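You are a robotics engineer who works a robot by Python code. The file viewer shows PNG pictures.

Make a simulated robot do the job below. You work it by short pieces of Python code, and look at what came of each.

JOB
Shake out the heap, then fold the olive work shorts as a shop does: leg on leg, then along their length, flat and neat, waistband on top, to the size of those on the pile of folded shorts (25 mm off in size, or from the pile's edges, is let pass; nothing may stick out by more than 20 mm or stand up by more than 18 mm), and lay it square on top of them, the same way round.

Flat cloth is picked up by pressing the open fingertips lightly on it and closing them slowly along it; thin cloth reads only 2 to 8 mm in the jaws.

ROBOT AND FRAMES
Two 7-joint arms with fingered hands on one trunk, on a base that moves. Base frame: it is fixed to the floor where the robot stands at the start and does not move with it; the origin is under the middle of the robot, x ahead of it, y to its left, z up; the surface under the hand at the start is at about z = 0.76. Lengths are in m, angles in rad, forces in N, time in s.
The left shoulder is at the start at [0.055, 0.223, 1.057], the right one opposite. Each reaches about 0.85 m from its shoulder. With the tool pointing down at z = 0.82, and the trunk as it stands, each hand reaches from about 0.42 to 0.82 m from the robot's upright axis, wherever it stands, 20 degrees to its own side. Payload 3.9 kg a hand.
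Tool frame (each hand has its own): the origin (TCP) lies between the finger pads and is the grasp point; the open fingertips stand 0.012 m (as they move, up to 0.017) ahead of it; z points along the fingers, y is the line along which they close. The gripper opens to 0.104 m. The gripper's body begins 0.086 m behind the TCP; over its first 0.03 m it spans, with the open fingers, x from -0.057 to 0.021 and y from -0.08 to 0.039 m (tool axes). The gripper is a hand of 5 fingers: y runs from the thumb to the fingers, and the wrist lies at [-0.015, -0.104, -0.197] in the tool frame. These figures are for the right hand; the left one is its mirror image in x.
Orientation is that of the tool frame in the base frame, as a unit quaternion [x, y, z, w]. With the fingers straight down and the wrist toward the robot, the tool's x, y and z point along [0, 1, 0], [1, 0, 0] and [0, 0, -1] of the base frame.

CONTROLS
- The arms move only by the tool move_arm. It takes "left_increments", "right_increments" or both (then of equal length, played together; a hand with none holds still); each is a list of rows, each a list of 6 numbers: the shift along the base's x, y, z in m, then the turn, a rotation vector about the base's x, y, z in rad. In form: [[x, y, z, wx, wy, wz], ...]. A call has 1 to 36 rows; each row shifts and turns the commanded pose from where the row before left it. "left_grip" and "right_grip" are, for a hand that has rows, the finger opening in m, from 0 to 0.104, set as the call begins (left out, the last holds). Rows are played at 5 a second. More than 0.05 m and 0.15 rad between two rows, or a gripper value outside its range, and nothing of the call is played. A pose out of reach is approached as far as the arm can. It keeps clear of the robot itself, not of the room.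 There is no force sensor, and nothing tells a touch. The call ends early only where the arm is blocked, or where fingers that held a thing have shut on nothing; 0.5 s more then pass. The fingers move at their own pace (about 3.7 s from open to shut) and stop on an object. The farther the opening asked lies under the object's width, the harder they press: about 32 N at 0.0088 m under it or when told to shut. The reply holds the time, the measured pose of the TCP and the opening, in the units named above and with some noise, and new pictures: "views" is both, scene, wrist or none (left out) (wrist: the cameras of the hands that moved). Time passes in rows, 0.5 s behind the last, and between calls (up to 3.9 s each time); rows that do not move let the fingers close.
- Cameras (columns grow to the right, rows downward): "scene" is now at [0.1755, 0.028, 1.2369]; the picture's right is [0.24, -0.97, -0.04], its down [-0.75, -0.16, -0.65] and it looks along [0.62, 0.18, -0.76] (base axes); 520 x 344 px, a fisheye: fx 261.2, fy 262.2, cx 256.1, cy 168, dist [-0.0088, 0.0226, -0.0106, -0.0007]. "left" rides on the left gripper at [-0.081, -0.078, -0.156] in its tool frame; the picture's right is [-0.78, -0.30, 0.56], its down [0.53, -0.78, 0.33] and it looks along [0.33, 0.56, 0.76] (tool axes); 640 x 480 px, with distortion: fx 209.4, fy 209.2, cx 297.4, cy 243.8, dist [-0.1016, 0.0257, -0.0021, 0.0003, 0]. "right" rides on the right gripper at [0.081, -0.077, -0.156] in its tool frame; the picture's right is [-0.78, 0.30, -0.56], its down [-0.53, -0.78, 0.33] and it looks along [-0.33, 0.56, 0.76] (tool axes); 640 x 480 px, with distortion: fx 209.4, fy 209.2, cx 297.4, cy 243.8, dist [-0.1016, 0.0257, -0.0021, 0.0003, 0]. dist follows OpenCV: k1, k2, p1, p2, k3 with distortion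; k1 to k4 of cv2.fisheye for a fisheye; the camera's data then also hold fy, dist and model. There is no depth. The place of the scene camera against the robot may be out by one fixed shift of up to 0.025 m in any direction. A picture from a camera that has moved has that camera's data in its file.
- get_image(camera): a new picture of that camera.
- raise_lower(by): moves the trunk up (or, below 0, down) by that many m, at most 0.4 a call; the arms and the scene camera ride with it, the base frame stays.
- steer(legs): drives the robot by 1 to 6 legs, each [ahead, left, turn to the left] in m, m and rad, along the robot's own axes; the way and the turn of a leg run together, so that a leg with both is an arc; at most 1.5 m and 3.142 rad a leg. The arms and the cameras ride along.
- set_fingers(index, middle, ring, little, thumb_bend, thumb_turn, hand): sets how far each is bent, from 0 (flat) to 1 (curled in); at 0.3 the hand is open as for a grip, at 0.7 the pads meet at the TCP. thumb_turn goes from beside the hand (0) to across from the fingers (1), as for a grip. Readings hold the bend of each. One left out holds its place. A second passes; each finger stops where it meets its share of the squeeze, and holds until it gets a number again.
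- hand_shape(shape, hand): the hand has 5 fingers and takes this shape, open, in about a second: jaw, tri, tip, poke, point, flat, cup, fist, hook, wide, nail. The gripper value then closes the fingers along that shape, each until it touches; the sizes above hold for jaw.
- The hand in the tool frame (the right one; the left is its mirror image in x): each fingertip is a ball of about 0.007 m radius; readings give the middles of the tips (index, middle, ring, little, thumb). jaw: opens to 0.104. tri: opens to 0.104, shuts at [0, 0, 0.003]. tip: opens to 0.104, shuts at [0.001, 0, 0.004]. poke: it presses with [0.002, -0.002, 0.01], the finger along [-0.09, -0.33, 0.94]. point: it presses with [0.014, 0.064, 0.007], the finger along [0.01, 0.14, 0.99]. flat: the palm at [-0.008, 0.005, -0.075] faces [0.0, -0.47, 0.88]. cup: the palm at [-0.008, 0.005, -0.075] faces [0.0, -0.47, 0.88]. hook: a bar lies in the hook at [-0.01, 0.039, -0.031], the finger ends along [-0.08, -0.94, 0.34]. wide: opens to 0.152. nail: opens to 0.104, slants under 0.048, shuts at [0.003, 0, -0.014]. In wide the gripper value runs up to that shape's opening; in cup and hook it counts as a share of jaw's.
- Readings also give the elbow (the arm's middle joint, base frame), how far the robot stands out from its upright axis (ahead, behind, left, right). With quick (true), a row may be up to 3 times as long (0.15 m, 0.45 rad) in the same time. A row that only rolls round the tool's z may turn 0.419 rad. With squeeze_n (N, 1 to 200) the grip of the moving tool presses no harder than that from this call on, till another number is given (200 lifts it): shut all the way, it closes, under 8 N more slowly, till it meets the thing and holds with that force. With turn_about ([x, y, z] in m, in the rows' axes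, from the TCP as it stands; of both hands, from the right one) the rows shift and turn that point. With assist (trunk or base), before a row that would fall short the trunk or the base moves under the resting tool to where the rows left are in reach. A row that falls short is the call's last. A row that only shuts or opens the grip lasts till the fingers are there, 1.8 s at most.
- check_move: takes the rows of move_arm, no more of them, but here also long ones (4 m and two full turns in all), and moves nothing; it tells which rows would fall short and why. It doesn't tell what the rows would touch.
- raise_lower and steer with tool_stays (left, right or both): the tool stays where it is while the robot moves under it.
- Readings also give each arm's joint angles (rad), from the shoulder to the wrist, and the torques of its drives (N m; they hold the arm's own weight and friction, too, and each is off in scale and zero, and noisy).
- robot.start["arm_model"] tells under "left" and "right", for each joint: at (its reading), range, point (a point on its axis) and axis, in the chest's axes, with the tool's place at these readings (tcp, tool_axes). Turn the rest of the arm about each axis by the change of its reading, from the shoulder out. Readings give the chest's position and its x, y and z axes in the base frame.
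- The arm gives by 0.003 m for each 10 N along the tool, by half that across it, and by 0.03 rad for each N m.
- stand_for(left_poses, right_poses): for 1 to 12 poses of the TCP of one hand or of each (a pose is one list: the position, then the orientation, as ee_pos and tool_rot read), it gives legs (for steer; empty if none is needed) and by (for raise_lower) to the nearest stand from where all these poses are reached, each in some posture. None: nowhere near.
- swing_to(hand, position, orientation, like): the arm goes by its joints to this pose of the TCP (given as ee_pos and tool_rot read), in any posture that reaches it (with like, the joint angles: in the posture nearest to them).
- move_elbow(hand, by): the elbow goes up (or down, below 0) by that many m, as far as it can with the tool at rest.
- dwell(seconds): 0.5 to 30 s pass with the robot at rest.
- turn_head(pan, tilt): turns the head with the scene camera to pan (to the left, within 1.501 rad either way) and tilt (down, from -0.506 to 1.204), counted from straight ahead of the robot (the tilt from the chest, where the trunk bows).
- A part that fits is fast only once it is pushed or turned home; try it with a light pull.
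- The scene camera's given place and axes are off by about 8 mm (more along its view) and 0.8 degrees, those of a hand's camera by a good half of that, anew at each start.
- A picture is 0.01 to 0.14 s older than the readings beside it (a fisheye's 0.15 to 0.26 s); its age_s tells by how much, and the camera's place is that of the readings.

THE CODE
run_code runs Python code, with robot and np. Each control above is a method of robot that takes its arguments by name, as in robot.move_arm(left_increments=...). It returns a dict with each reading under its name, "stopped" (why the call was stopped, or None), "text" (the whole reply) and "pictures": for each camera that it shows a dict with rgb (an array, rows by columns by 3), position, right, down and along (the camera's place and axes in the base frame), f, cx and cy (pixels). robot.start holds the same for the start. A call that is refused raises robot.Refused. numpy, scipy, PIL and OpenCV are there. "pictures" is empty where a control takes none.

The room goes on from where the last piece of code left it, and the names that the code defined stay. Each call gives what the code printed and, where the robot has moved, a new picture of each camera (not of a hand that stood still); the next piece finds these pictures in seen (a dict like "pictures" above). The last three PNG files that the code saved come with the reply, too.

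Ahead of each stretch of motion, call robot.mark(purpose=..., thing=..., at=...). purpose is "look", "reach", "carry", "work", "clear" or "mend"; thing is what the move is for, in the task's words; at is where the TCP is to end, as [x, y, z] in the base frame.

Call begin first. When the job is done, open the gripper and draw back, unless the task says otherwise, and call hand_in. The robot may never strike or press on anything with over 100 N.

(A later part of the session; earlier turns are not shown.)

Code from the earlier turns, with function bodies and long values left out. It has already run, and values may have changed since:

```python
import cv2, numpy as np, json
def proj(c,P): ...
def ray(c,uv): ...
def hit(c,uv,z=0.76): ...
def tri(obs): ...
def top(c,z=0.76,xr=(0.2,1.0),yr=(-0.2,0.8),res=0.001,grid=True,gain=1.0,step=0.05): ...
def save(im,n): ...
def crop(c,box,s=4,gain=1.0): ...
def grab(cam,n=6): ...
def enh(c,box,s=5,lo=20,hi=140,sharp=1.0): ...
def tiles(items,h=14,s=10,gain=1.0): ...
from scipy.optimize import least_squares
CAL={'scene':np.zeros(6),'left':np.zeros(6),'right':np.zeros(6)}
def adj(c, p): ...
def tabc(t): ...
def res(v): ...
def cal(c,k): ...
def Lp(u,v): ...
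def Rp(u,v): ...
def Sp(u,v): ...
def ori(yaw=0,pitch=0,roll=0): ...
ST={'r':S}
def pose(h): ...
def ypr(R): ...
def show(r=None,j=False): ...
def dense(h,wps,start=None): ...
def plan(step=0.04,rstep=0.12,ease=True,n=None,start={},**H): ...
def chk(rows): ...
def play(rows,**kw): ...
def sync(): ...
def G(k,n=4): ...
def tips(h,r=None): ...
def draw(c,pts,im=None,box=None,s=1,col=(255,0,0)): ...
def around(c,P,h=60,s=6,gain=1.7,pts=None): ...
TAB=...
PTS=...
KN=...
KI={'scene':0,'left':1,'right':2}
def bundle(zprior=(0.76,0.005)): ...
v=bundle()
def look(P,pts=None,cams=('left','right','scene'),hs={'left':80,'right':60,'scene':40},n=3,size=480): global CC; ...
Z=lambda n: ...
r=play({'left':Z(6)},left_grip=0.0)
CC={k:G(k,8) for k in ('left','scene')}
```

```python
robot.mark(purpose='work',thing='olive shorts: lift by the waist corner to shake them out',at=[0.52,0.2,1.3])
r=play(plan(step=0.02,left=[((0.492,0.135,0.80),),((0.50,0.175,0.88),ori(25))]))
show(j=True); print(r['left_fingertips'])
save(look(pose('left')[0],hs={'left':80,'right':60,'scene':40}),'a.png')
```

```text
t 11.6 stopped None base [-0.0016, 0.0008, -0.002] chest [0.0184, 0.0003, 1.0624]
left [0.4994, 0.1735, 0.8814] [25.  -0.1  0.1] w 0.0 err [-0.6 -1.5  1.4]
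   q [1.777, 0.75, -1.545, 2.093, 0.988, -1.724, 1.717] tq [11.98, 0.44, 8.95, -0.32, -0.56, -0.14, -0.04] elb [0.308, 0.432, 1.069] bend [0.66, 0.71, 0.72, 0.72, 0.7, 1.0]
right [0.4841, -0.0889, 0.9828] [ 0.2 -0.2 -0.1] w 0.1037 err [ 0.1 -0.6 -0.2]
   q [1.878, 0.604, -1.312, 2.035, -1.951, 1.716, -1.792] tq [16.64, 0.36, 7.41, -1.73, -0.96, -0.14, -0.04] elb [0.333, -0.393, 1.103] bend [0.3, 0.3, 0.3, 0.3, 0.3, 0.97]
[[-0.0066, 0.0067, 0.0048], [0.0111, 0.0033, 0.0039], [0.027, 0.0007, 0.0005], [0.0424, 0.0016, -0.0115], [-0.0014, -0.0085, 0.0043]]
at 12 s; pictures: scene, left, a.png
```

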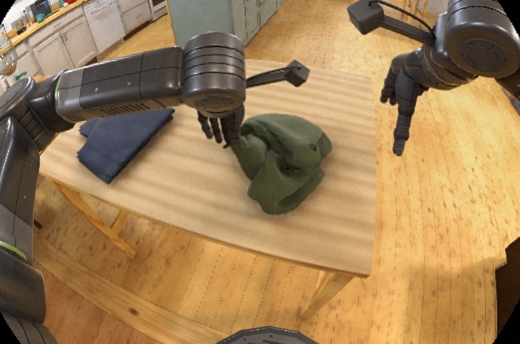

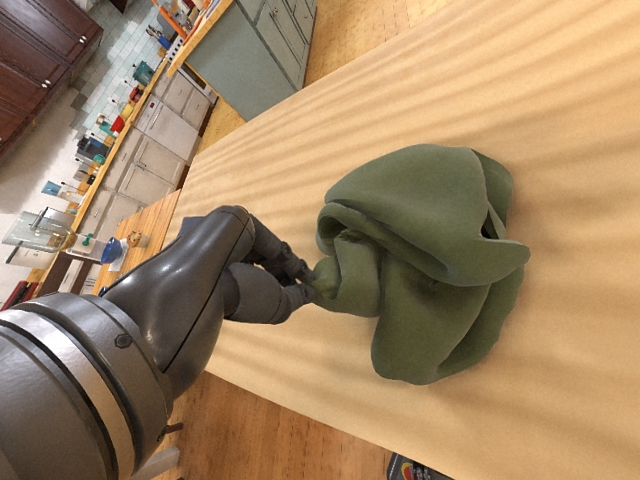

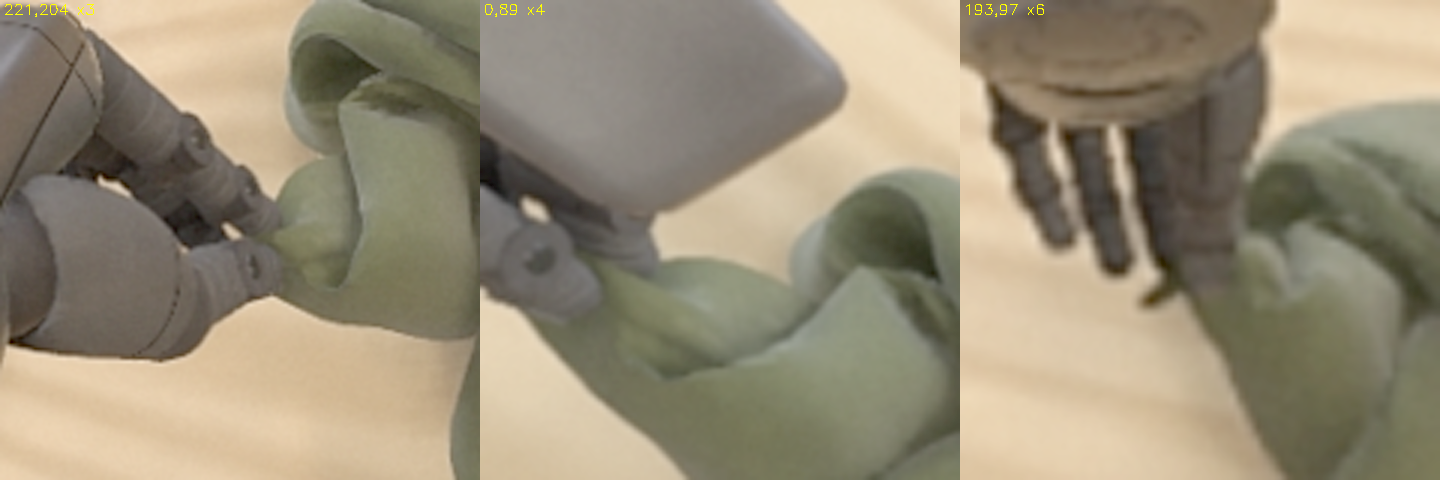

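```python
rows=plan(step=0.04,left=[((0.53,0.19,1.1),ori(5,15)),((0.58,0.2,1.47),ori(-10,55))])
print(len(rows['left'])); _=chk(rows)
```

```text
17
every row is in reach
left fingertips at the last pose, as now bent (base frame): [[0.585, 0.191, 1.473], [0.586, 0.209, 1.471], [0.584, 0.226, 1.47], [0.578, 0.243, 1.48], [0.578, 0.198, 1.462]]
at 12 s; pictures: scene
```

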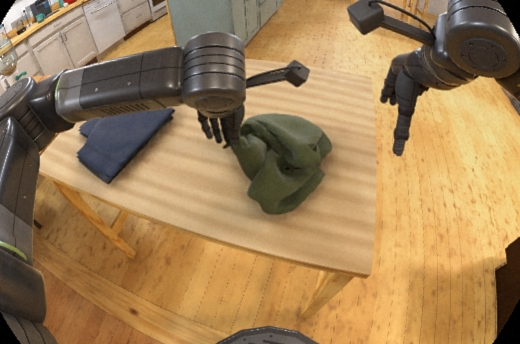

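```python
robot.mark(purpose='work',thing='olive shorts: lift by the waist corner to shake them out',at=[0.58,0.2,1.47])
r=play(rows)
show(j=True); print(r['left_fingertips'])
r=robot.turn_head(pan=0.243,tilt=0.15); ST['r']=r
CC={k:G(k,6) for k in ('left','right','scene')}
save(crop(CC['scene'],(130,0,390,344),3,1.6),'a.png')
save(crop(CC['right'],(0,0,640,480),1,1.4),'b.png')
```

```text
t 15.7 stopped None base [-0.0016, 0.0008, -0.002] chest [0.0183, 0.0005, 1.0628]
left [0.5799, 0.2, 1.471] [-10.7  54.9   0.7] w 0.0 err [-0.1  0.   1. ]
   q [2.442, 0.588, -1.096, 1.22, 1.082, -1.159, 0.501] tq [11.78, -3.45, 6.09, -0.83, -0.64, 1.88, 0.04] elb [0.263, 0.39, 1.249] bend [0.65, 0.71, 0.72, 0.72, 0.7, 1.0]
right [0.4841, -0.0886, 0.9827] [ 0.2 -0.2 -0.1] w 0.1037 err [ 0.1 -0.3 -0.3]
   q [1.876, 0.602, -1.314, 2.035, -1.951, 1.714, -1.792] tq [16.41, 0.63, 7.58, -1.7, -0.94, -0.16, -0.03] elb [0.332, -0.393, 1.103] bend [0.3, 0.3, 0.3, 0.3, 0.3, 0.97]
[[-0.0073, 0.0075, 0.0047], [0.0111, 0.0033, 0.0039], [0.027, 0.0007, 0.0005], [0.0424, 0.0016, -0.0115], [-0.0018, -0.0069, 0.003]]
at 19 s; pictures: scene, left, a.png, b.png
```

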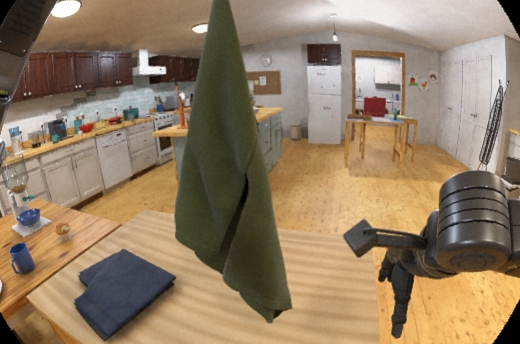

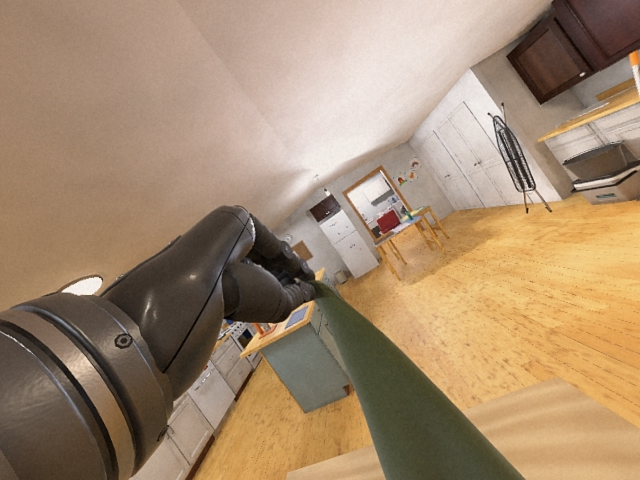

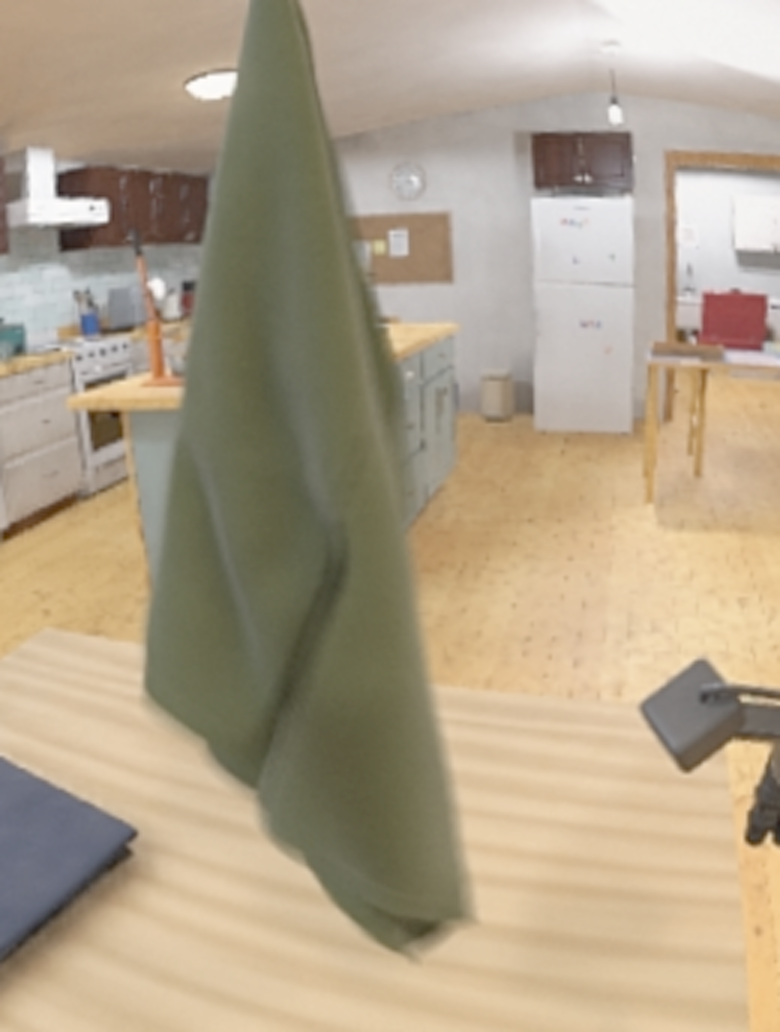

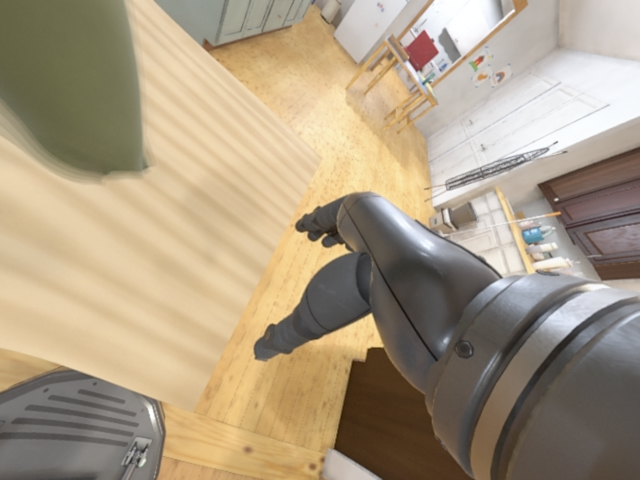

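```python
CC={k:G(k,4) for k in ('right','scene')}
save(enh(CC['scene'],(150,0,330,344),3,15,120,0.8),'a.png')
rows=plan(step=0.03,left=[((0.56,0.18,1.47),ori(-75,50))])
print(len(rows['left'])); _=chk(rows)
```

```text
12
left hand would fall short: row 10, 11 (row 10: the arm is stretched; short by 0.002 m and 0.105 rad; the last pose is in reach with the trunk moved by 0.1 m; with assist the robot looks for a place from which the rows are in reach)
left fingertips at the last pose, as now bent (base frame): [[0.555, 0.169, 1.473], [0.571, 0.177, 1.471], [0.585, 0.185, 1.47], [0.599, 0.198, 1.48], [0.557, 0.18, 1.464]]
at 24 s; pictures: scene, a.png
```

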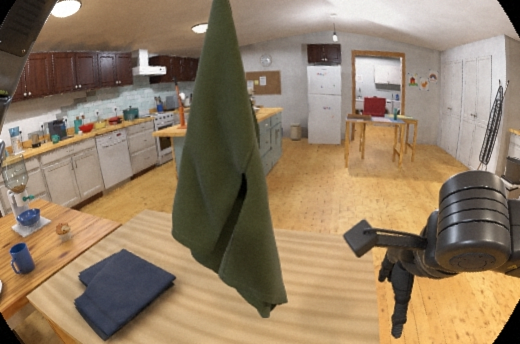

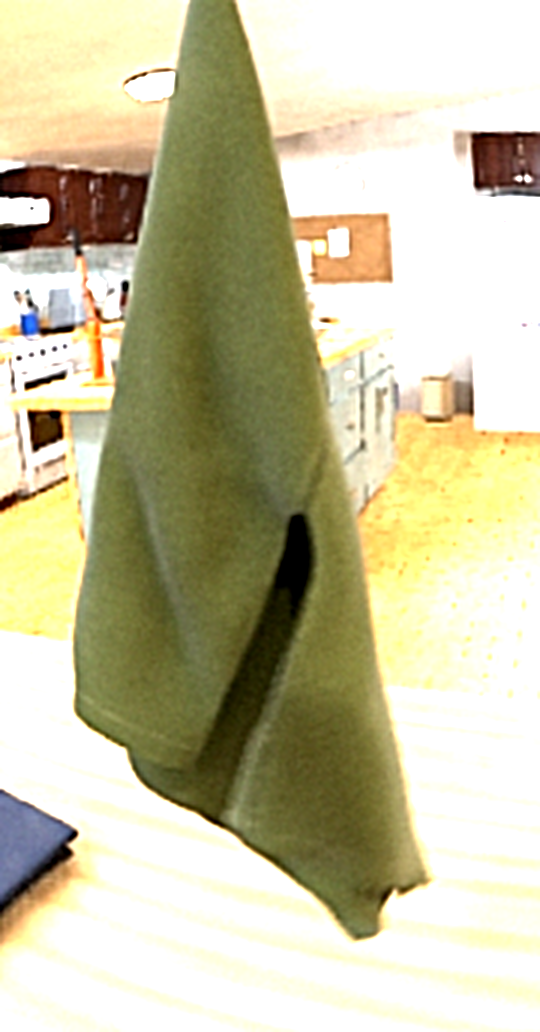

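```python
for p,o in [((0.50,0.16,1.46),ori(-85,55)),((0.48,0.15,1.45),ori(-95,55)),((0.52,0.15,1.46),ori(-80,60)),((0.50,0.15,1.46),ori(-90,70))]:
    print(p,ypr(o)); _=chk(plan(step=0.03,left=[(p,o)]))
ims=[]
for i in range(6):
    c=G('scene',1); ims.append(enh(c,(160,0,320,344),2,15,120,0.5)); _=grab('scene',2)
save(np.hstack(ims),'a.png')
```

```text
(0.5, 0.16, 1.46) [-85.  55.   0.]
every row is in reach
left fingertips at the last pose, as now bent (base frame): [[0.493, 0.15, 1.464], [0.511, 0.155, 1.461], [0.526, 0.161, 1.46], [0.541, 0.172, 1.469], [0.497, 0.16, 1.454]]
(0.48, 0.15, 1.45) [-95.  55.   0.]
every row is in reach
left fingertips at the last pose, as now bent (base frame): [[0.471, 0.142, 1.454], [0.489, 0.143, 1.451], [0.505, 0.146, 1.45], [0.522, 0.154, 1.46], [0.477, 0.15, 1.444]]
(0.52, 0.15, 1.46) [-80.  60.   0.]
every row is in reach
left fingertips at the last pose, as now bent (base frame): [[0.513, 0.14, 1.464], [0.53, 0.146, 1.461], [0.546, 0.153, 1.46], [0.559, 0.166, 1.468], [0.517, 0.149, 1.454]]
(0.5, 0.15, 1.46) [-90.  70.  -0.]
every row is in reach
left fingertips at the last pose, as now bent (base frame): [[0.491, 0.142, 1.466], [0.509, 0.145, 1.463], [0.525, 0.149, 1.461], [0.541, 0.16, 1.467], [0.496, 0.149, 1.455]]
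at 28 s; pictures: scene, a.png
```

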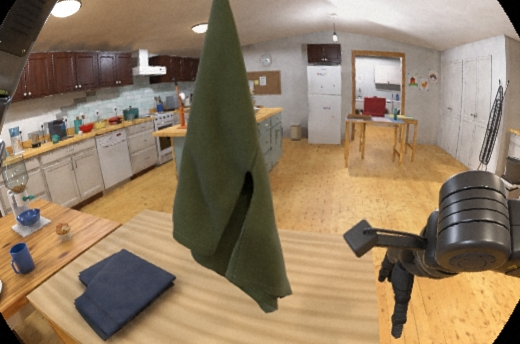

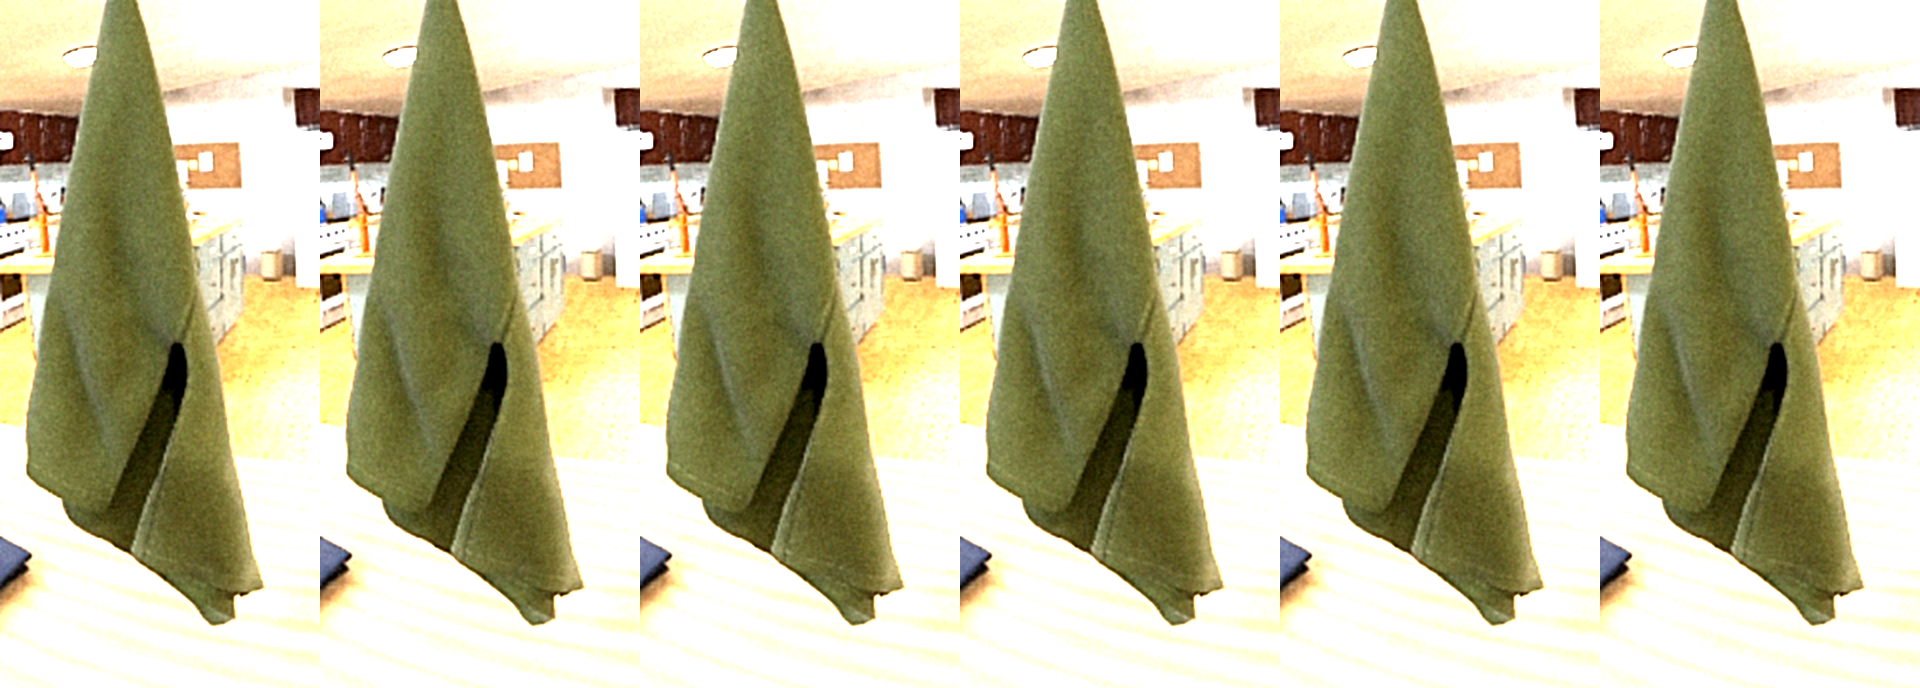

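```python
rows=plan(step=0.03,rstep=0.10,left=[((0.50,0.17,1.46),ori(-85,55))],right=[((0.52,-0.09,1.10),ori(0,0,70))])
c=chk(rows)
if 'every row' in c['text']:
    robot.mark(purpose='reach',thing='other waistband corner of the olive shorts',at=[0.52,-0.09,1.10])
    r=play(rows,right_grip=0.08); show(j=True)
```

```text
every row is in reach
left fingertips at the last pose, as now bent (base frame): [[0.492, 0.161, 1.464], [0.51, 0.165, 1.462], [0.526, 0.171, 1.461], [0.541, 0.182, 1.47], [0.497, 0.17, 1.455]]
right fingertips at the last pose, as now bent (base frame): [[0.577, -0.086, 1.105], [0.578, -0.091, 1.089], [0.578, -0.1, 1.074], [0.576, -0.123, 1.067], [0.46, -0.089, 1.1]]
t 31.9 stopped None base [-0.0016, 0.0008, -0.002] chest [0.0182, 0.0, 1.0636]
left [0.5019, 0.1698, 1.4604] [-82.2  55.3   0.2] w 0.0 err [ 1.9 -0.2  0.4]
   q [2.409, 0.335, -0.543, 0.257, 2.089, -1.651, -0.686] tq [13.85, -3.54, 2.61, 2.79, 0.81, 1.52, 0.05] elb [0.287, 0.321, 1.268] bend [0.65, 0.71, 0.72, 0.72, 0.7, 1.0]
right [0.5195, -0.0898, 1.1003] [-0.  -0.1 70.2] w 0.081 err [-0.5  0.2  0.3]
   q [1.41, 0.979, -0.834, 2.0, -1.634, 0.773, -1.7] tq [15.06, 2.16, 7.99, -0.49, -0.12, -1.15, -0.09] elb [0.244, -0.487, 1.01] bend [0.39, 0.39, 0.39, 0.4, 0.39, 0.98]
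at 32 s; pictures: scene, right, left
```

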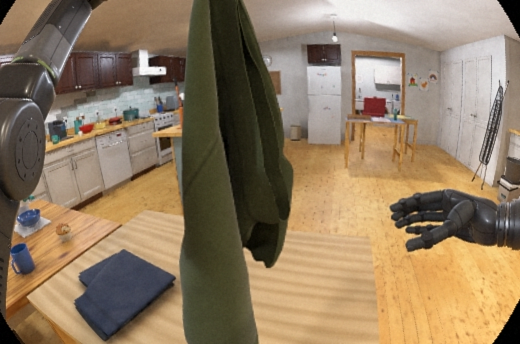

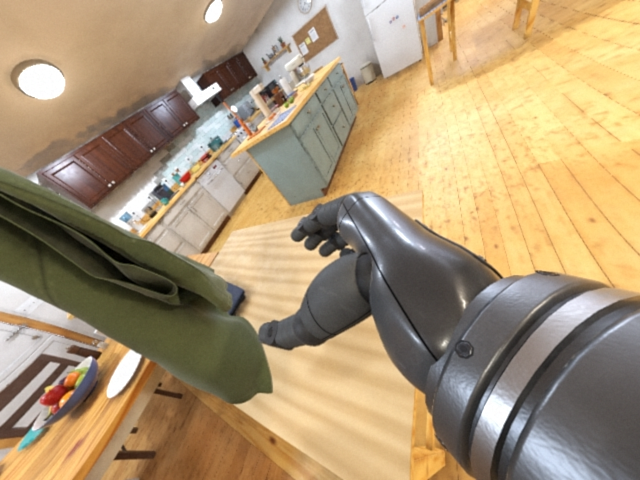

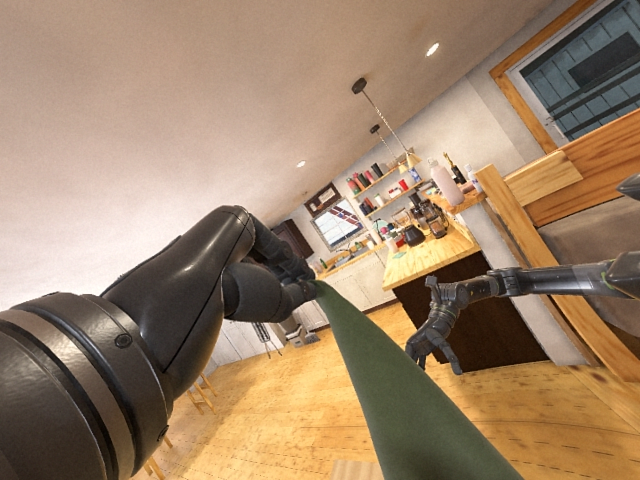

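```python
def view(c,target,fov=50,size=700,lo=10,hi=110,asp=1.0,sharp=0.7):
    a=np.array(target,float)-c['position']; a/=np.linalg.norm(a)
    up=np.array([0,0,1.]) if abs(a[2])<0.95 else np.array([1.,0,0])
    rt=np.cross(a,up); rt/=np.linalg.norm(rt); dn=np.cross(a,rt)
    f=size/2/np.tan(np.radians(fov/2)); W=int(size*asp)
    U,V=np.meshgrid(np.arange(W)-W/2,np.arange(size)-size/2)
    P=c['position']+a+U[...,None]/f*rt+V[...,None]/f*dn
    uv=proj(c,P).astype(np.float32)
    src=c.get('f32',c['rgb'].astype(np.float32))
    im=cv2.remap(src,uv[...,0],uv[...,1],cv2.INTER_LANCZOS4)
    im=im+sharp*(im-cv2.GaussianBlur(im,(0,0),f/c['f']*1.3))
    im=(255*np.clip((im-lo)/(hi-lo),0,1)**0.8).astype(np.uint8)
    vc=dict(position=c['position'],right=rt,down=dn,along=a,f=f,fy=f,cx=W/2,cy=size/2,dist=np.zeros(5),model='radial',rgb=im)
    return vc
_=grab('scene',20)
CC={k:G(k,2) for k in ('right','scene')}
V={k:view(CC[k],(0.52,0.13,1.15),70,900,asp=0.7) for k in CC}
save(np.hstack([V['scene']['rgb'],V['right']['rgb']]),'a.png')
```

```text
at 36 s; pictures: a.png
```

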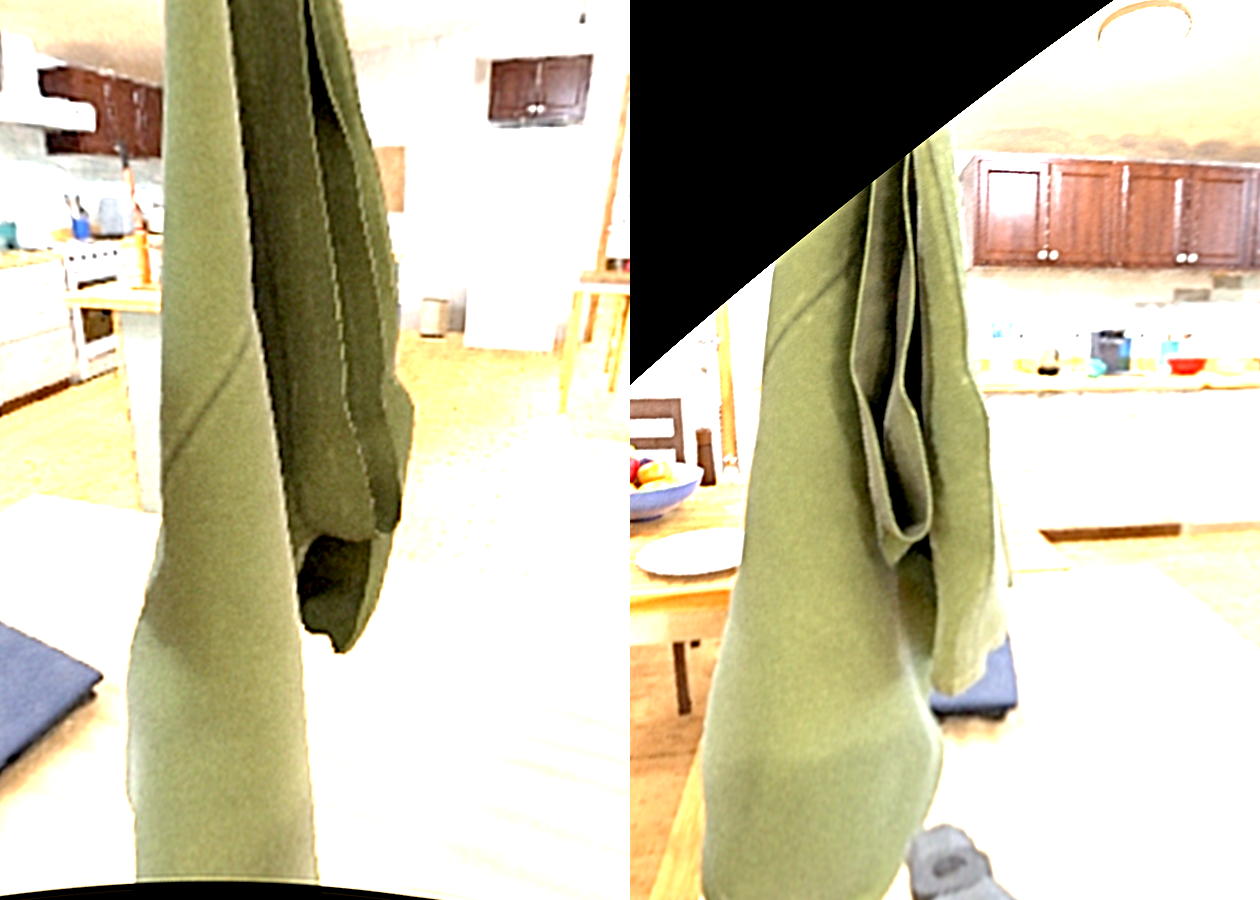

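```python
s2=grab('scene',4); r2=grab('right',4); tr2=tips('right')
c=cal(s2,'scene')
T=tabc(v[18:24])
pp=proj(c,np.vstack([T[1],T[2],T[3],v[30:33],v[36:39],tr2[0],tr2[1],tr2[4]])); print(pp)
cr=cal(r2,'right'); pr=proj(cr,np.vstack([T[2],T[3],v[30:33],tr2[0]])); print(pr)
save(tiles([(s2,tuple(np.round(p).astype(int))) for p in pp]+[(r2,tuple(np.round(p).astype(int))) for p in pr],gain=1.4),'a.png')
```

```text
[[ 24.1281 297.4592]
 [370.1515 236.7231]
 [144.2877 209.397 ]
 [174.8043 278.6507]
 [122.064  249.5581]
 [395.881  208.9886]
 [397.5778 218.4576]
 [414.4884 246.8095]]
[[420.4387 188.6282]
 [232.0371 230.0433]
 [243.9388 289.7388]
 [297.0456 234.7046]]
at 36 s; pictures: a.png
```

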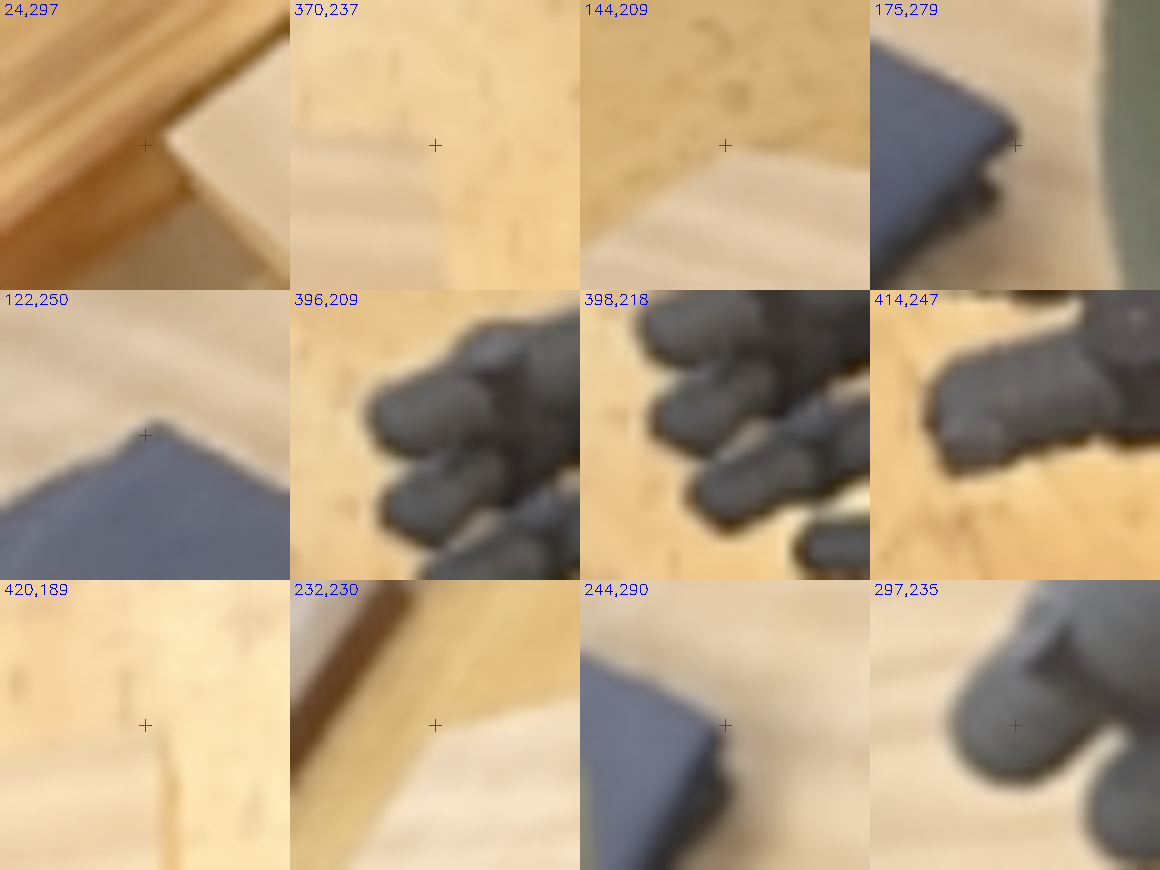

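```python
TAB+=[('scene',s2,1,(26,296.3)),('scene',s2,2,(369.8,236.2)),('scene',s2,3,(144.3,209)),('right',r2,3,(232.2,230.5)),('right',r2,2,(421.3,190.3))]
PTS[2]+=[('scene',s2,(175.2,277.2)),('right',r2,(244,289.8))]; PTS[4]+=[('scene',s2,(123.2,248.3))]
KN+=[('scene',s2,tr2[0],(393.3,207),1),('scene',s2,tr2[1],(394.7,216.5),1),('scene',s2,tr2[4],(410,246),1.5),('right',r2,tr2[0],(296.6,235),1.5)]
SH=np.zeros(3)
def calv(c,k,p,sh):
    c=adj(c,p)
    if k=='scene': c['position']=c['position']+sh
    return c
def bundle(zprior=(0.7615,0.0015),verbose=True):
    def res(v):
        cc=lambda k,c: calv(c,k,v[6*KI[k]:6*KI[k]+6],v[-3:])
        T=tabc(v[18:24]); R=[]
        for k,c,i,uv in TAB: R+=list((proj(cc(k,c),T[i])-uv)/0.7)
        for j,o in enumerate(PTS):
            for k,c,uv in o: R+=list((proj(cc(k,c),v[24+3*j:27+3*j])-uv)/0.8)
        for k,c,P,uv,sg in KN: R+=list((proj(cc(k,c),P)-uv)/sg)
        R+=list(v[0:3]/0.007)+list(v[3:6]/0.012)+list(v[6:9]/0.004)+list(v[9:12]/0.007)+list(v[12:15]/0.004)+list(v[15:18]/0.007)+[(v[23]-zprior[0])/zprior[1]]+list(v[-3:]/0.014)
        return np.array(R)
    v0=np.r_[np.zeros(18),0.33,-0.12,-0.05,1,0.7,0.76,np.concatenate([tri([(c,uv) for k,c,uv in o])[0] for o in PTS]),0,0,0]
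    o=least_squares(res,v0,loss='soft_l1'); v=o.x
    print(v[:18].reshape(3,6)); print(v[18:24]); print(v[24:].reshape(-1,3)); print(o.fun.round(1))
    for k,i in KI.items(): CAL[k]=v[6*i:6*i+6]
    SH[:]=v[-3:]
    return v
v=bundle()
def cal(c,k): return calv(c,k,CAL[k],SH)
CC={k:G(k,2) for k in ('right','scene')}
V={k:view(CC[k],(0.52,0.10,1.13),36,900,asp=0.7) for k in CC}
save(np.hstack([V['scene']['rgb'],V['right']['rgb']]),'a.png')
```

```text
[[-0.0013  0.0025  0.0051 -0.0116 -0.0041  0.0039]
 [-0.0042 -0.0018  0.0023 -0.0004  0.0014 -0.0082]
 [ 0.0041  0.0036  0.0056 -0.0037  0.0093  0.0047]]
[ 0.3283 -0.1217 -0.0582  0.9939  0.6951  0.7614]
[[ 0.4989  0.1643  0.7727]
 [ 0.534  -0.0076  0.7696]
 [ 0.6723  0.4161  0.7873]
 [ 0.6867  0.0065  0.7696]
 [ 0.7387  0.6744  0.789 ]
 [-0.0076  0.0042 -0.0138]]
[-0.1  0.5 -0.2 -0.5  0.   0.   0.6  0.1  0.4 -0.4  0.6  1.1  0.6  0.1 -0.3 -0.  -0.7  0.3 -0.3 -0.2 -0.8 -0.2  0.7 -0.1  0.  -0.1 -0.4 -1.  -0.5
  0.5  0.6  0.2  0.2 -0.4 -0.9 -0.  -0.  -0.2 -0.1  0.3 -0.  -0.1  0.1 -0.1 -0.3  0.  -0.   0.2  0.3 -0.2  0.1  0.2  0.4  0.2  0.2  0.5 -0.1 -0.1
 -0.2 -0.3  0.   0.1 -0.1 -0.2 -0.1  0.2 -0.  -0.6  0.2 -0.3  1.   0.1 -0.4  0.8 -2.5 -1.1 -0.  -0.3 -0.2  0.8  0.4  0.5 -0.3  0.5 -0.4 -0.5  1.2
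 -0.6  0.2  1.1 -0.1  0.5  0.2  0.3  0.6 -1.1  0.2  0.2 -0.2  0.4  0.7 -1.  -0.3  0.3 -1.  -0.4  0.6 -0.1  0.2 -1.2  1.   0.9  1.4 -0.5  1.3  0.7
 -0.1 -0.5  0.3 -1. ]
at 36 s; pictures: a.png
```

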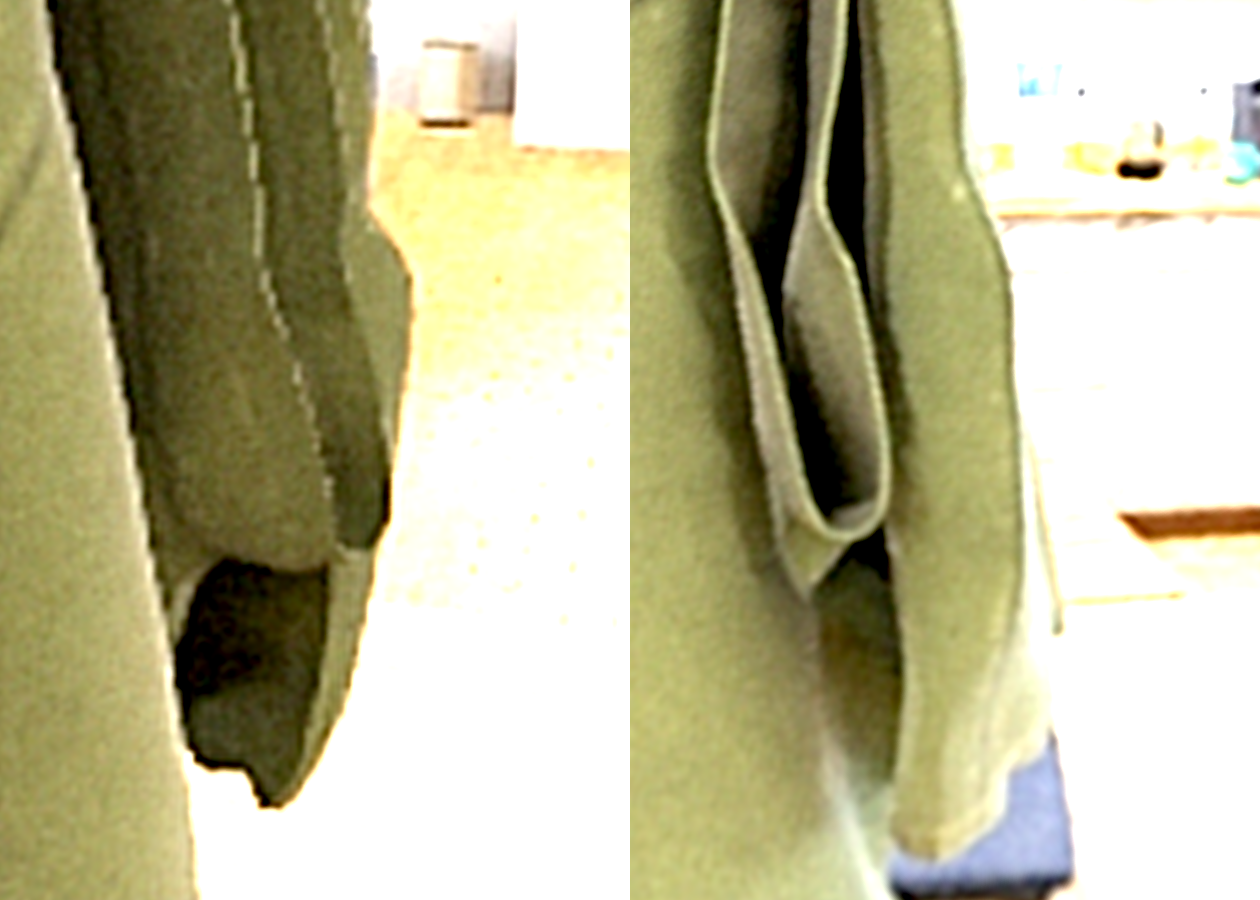

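```python
def tv(a,b,off=630): return tri([(V['scene'],a),(V['right'],(b[0]-off,b[1]))])
for n,a,b in [('corner',(352,552),(848,540)),('near kink',(265,275),(712,165)),('far kink',(345,255),(822,205)),('far low',(388,500),(886,490)),('near low',(330,500),(805,500)),('hem',(275,805),(930,858)),('far flap kink',(410,268),(1003,250)),('band low',(225,560),(808,595))]:
    print(n,tv(a,b))
```

```text
corner (array([0.4938, 0.0854, 1.115 ]), [0.0005014109775868874, 0.0005014109775869765])
near kink (array([0.4675, 0.1003, 1.1964]), [0.0015525376262368151, 0.0015525376262366449])
far kink (array([0.4902, 0.0874, 1.1914]), [0.0014092701520140535, 0.0014092701520139299])
far low (array([0.5008, 0.0779, 1.1278]), [0.0004943297799844251, 0.0004943297799841775])
near low (array([0.4864, 0.089 , 1.1282]), [0.004750756040094286, 0.0047507560400945475])
hem (array([0.5188, 0.112 , 1.0119]), [1.2045469082612689e-05, 1.204546908232773e-05])
far flap kink (array([0.527 , 0.0773, 1.1798]), [0.0008583181652891402, 0.0008583181652890454])
band low (array([0.4922, 0.116 , 1.0994]), [0.010075934518442789, 0.010075934518442957])
at 36 s; pictures: none, as the robot has not moved
```

```python
def curve(va,A,vb,B,off=630):
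    B=np.array(B,float)-[off,0]; t=np.linspace(0,len(B)-1,300); Bd=np.stack([np.interp(t,np.arange(len(B)),B[:,i]) for i in range(2)],1)
    for a in A:
        best=min(((tri([(va,a),(vb,b)])) for b in Bd),key=lambda x:x[1][0]); print(a,best[0],round(best[1][0],4))
vs,vr=V['scene'],V['right']
print('near layer'); curve(vs,[(235,30),(255,170),(265,275),(300,380),(322,460),(333,530)],vr,[(725,0),(712,165),(750,270),(780,410),(805,500),(835,535)])
print('far layer'); curve(vs,[(325,50),(338,180),(345,255),(370,370),(388,470),(385,520)],vr,[(845,0),(822,205),(855,280),(880,400),(886,490),(865,530)])
print('flap outer'); curve(vs,[(370,30),(368,200),(410,268),(403,400),(385,530),(360,640),(310,760)],vr,[(945,0),(965,170),(1003,250),(1015,400),(1020,560),(1000,680),(960,800),(940,858)])
print('flap inner'); curve(vs,[(328,580),(322,660),(300,750)],vr,[(880,300),(890,520),(900,650),(893,830)])
```

```text
near layer
(235, 30) [0.4738 0.1076 1.2376] 0.0054
(255, 170) [0.4704 0.1027 1.2162] 0.0001
(265, 275) [0.4691 0.1007 1.1943] 0.0001
(300, 380) [0.476  0.0948 1.1681] 0.0
(322, 460) [0.4793 0.0904 1.1472] 0.0001
(333, 530) [0.4837 0.0885 1.1269] 0.0
far layer
(325, 50) [0.497  0.0935 1.2339] 0.0019
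(338, 180) [0.4928 0.0895 1.209 ] 0.0
(345, 255) [0.4902 0.0874 1.1929] 0.0
(370, 370) [0.498  0.0825 1.1628] 0.0001
(388, 470) [0.5007 0.078  1.1356] 0.0
(385, 520) [0.4982 0.0781 1.123 ] 0.0
flap outer
(370, 30) [0.5173 0.0871 1.2346] 0.0026
(368, 200) [0.5214 0.0873 1.1969] 0.0002
(410, 268) [0.5274 0.0774 1.1787] 0.0
(403, 400) [0.531  0.0786 1.1416] 0.0002
(385, 530) [0.5329 0.0828 1.1012] 0.0002
(360, 640) [0.5288 0.0886 1.0669] 0.0001
(310, 760) [0.5223 0.102  1.0275] 0.0001
flap inner
(328, 580) [0.5062 0.0938 1.0993] 0.0
(322, 660) [0.5072 0.0956 1.0734] 0.0
(300, 750) [0.5073 0.1018 1.0423] 0.0001
at 36 s; pictures: none, as the robot has not moved
```

```python
rows=plan(step=0.03,right=[((0.487,0.045,1.143),ori(0,0,80))])
c=chk(rows)
if 'every row' in c['text']:
    robot.mark(purpose='reach',thing='other waistband corner of the olive shorts',at=[0.485,0.1,1.134])
    r=play(rows,right_grip=0.032); show(j=True); print(tips('right'))
    CC={k:G(k,2) for k in ('right','scene')}
    V={k:view(CC[k],(0.492,0.08,1.135),{'scene':30,'right':48}[k],900,asp=0.7) for k in CC}
    save(np.hstack([draw(V[k],tips('right')) for k in ('scene','right')]),'a.png')
```

```text
every row is in reach
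right fingertips at the last pose, as now bent (base frame): [[0.533, 0.049, 1.149], [0.533, 0.046, 1.132], [0.534, 0.039, 1.117], [0.533, 0.023, 1.104], [0.438, 0.047, 1.143]]
t 37.6 stopped None base [-0.0016, 0.0008, -0.002] chest [0.0186, 0.0004, 1.0625]
left [0.5014, 0.1707, 1.4608] [-82.4  55.3   0.3] w 0.0 err [1.4 0.7 0.8]
   q [2.426, 0.328, -0.545, 0.227, 2.086, -1.658, -0.696] tq [13.78, -3.91, 2.05, 2.63, 0.79, 1.57, 0.03] elb [0.285, 0.319, 1.271] bend [0.65, 0.71, 0.72, 0.72, 0.7, 1.0]
right [0.4866, 0.0454, 1.1439] [-0.5 -0.1 79.8] w 0.0304 err [-0.4  0.4  0.9]
   q [1.492, 0.625, -0.895, 2.103, -2.185, 0.862, -1.077] tq [16.15, 1.31, 7.41, -0.98, -0.55, -1.14, -0.16] elb [0.325, -0.402, 1.004] bend [0.58, 0.58, 0.58, 0.58, 0.58, 1.0]
[[0.5098 0.0504 1.1499]
 [0.51   0.0477 1.1328]
 [0.5101 0.0402 1.1169]
 [0.5111 0.0261 1.1037]
 [0.4634 0.0478 1.143 ]]
at 38 s; pictures: scene, right, a.png
```

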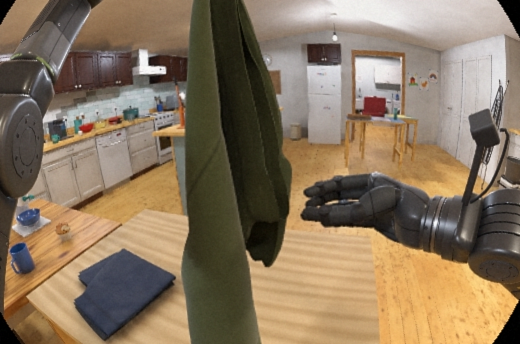

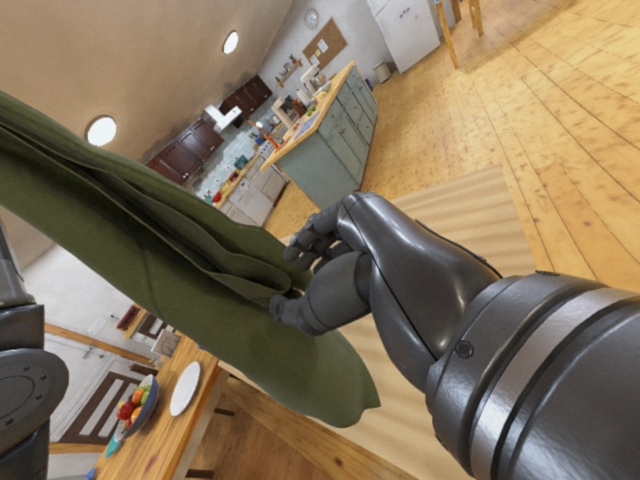

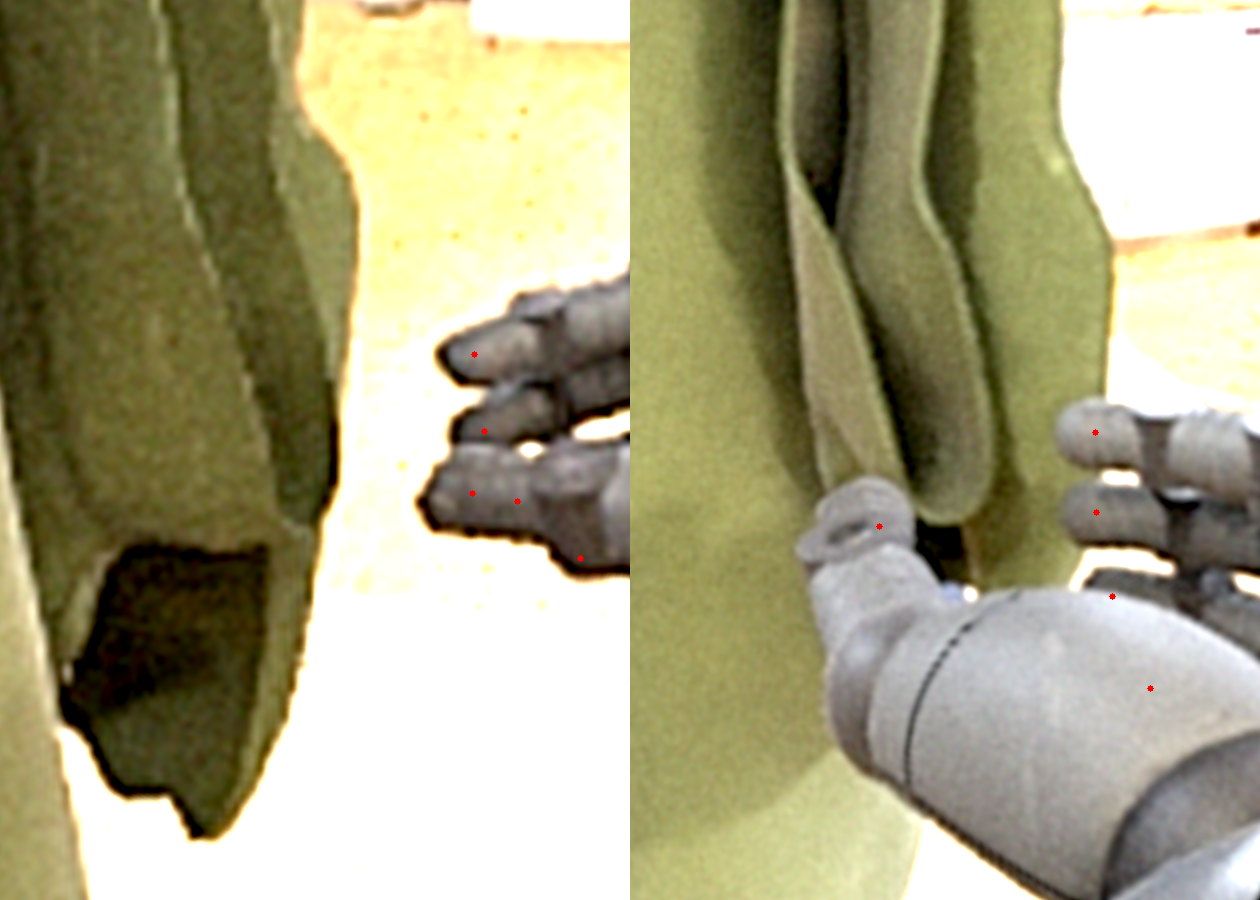

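```python
vs,vr=V['scene'],V['right']
print('near layer'); curve(vs,[(172,80),(185,200),(225,300),(260,400),(275,490)],vr,[(783,0),(783,150),(830,225),(868,330),(895,440),(912,505)])
print('far layer'); curve(vs,[(272,80),(278,170),(310,300),(332,400),(333,480),(305,530)],vr,[(938,0),(920,185),(962,275),(985,370),(990,460),(970,515),(945,523)])
print('flap outer'); curve(vs,[(298,80),(355,190),(350,320),(320,520)],vr,[(1060,0),(1062,140),(1110,240),(1105,390),(1075,580)])
seq=[]
for i in range(8):
    c=view(G('right',1),(0.492,0.08,1.135),25,300); seq.append(c['rgb']); _=grab('scene',1)
save(np.vstack([np.hstack(seq[:4]),np.hstack(seq[4:])]),'a.png')
```

```text
near layer
(172, 80) [0.4685 0.1005 1.2137] 0.0001
(185, 200) [0.4693 0.0992 1.1929] 0.0
(225, 300) [0.4771 0.0943 1.1717] 0.0
(260, 400) [0.4809 0.0889 1.1505] 0.0001
(275, 490) [0.4845 0.0868 1.1295] 0.0
far layer
(272, 80) [0.4924 0.0878 1.208 ] 0.0001
(278, 170) [0.4899 0.0865 1.1925] 0.0001
(310, 300) [0.4993 0.082  1.1637] 0.0
(332, 400) [0.5012 0.0779 1.1418] 0.0
(333, 480) [0.4993 0.0774 1.1247] 0.0
(305, 530) [0.4965 0.0827 1.1141] 0.0
flap outer
(298, 80) [0.5218 0.0877 1.2008] 0.0001
(355, 190) [0.5286 0.077  1.1766] 0.0
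(350, 320) [0.5311 0.078  1.1467] 0.0001
(320, 520) [0.5329 0.0847 1.0962] 0.0
at 38 s; pictures: a.png
```

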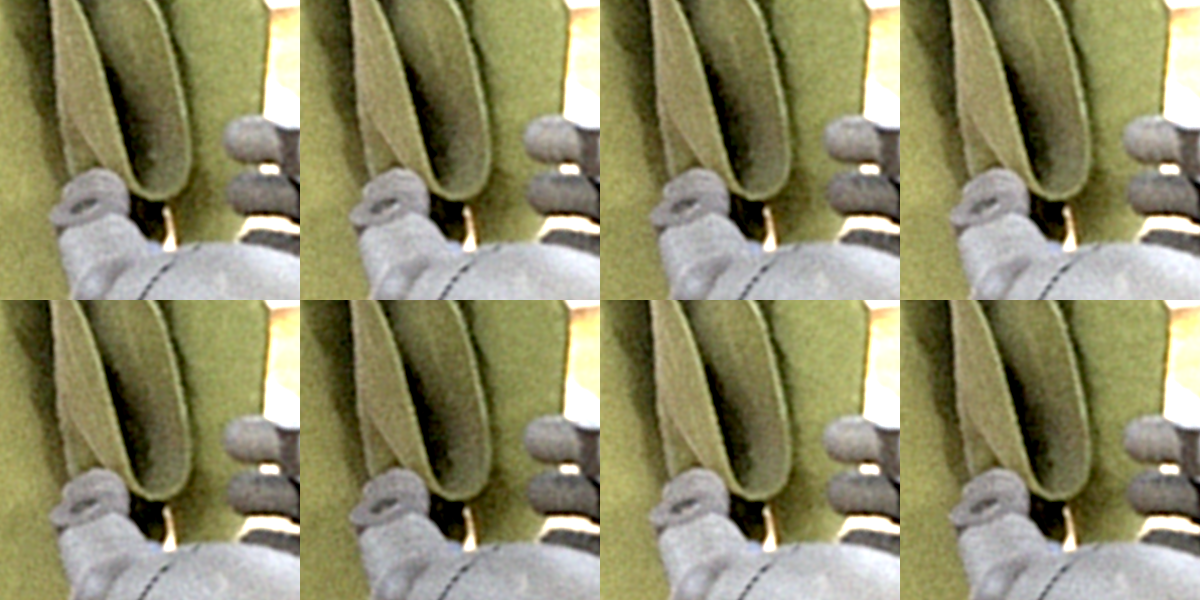

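```python
r=play(plan(step=0.01,right=[((0.4875,0.073,1.136),),((0.481,0.085,1.134),),((0.476,0.101,1.133),)]))
show(); print(tips('right'))
def two(P,fs=30,fr=48,h='right',size=800,n=2,**kw):
    global CC,V
    CC={k:G(k,n) for k in (h,'scene')}
    V={k:view(CC[k],P,fs if k=='scene' else fr,size,asp=0.8,**kw) for k in CC}
    save(np.hstack([V[k]['rgb'] for k in ('scene',h)]),'a.png')
two((0.48,0.09,1.135))
```

```text
t 41.2 stopped None base [-0.0016, 0.0008, -0.002] chest [0.0186, 0.0007, 1.0625]
left [0.5015, 0.1711, 1.4607] [-82.2  55.3   0.2] w 0.0 err [1.5 1.1 0.7]
right [0.4758, 0.1001, 1.1336] [-0.5 -0.1 79.8] w 0.0304 err [-0.2 -0.9  0.6]
[[0.499  0.1051 1.1396]
 [0.4992 0.1024 1.1225]
 [0.4993 0.0949 1.1066]
 [0.5003 0.0808 1.0934]
 [0.4526 0.1025 1.1327]]
at 42 s; pictures: scene, right, a.png
```

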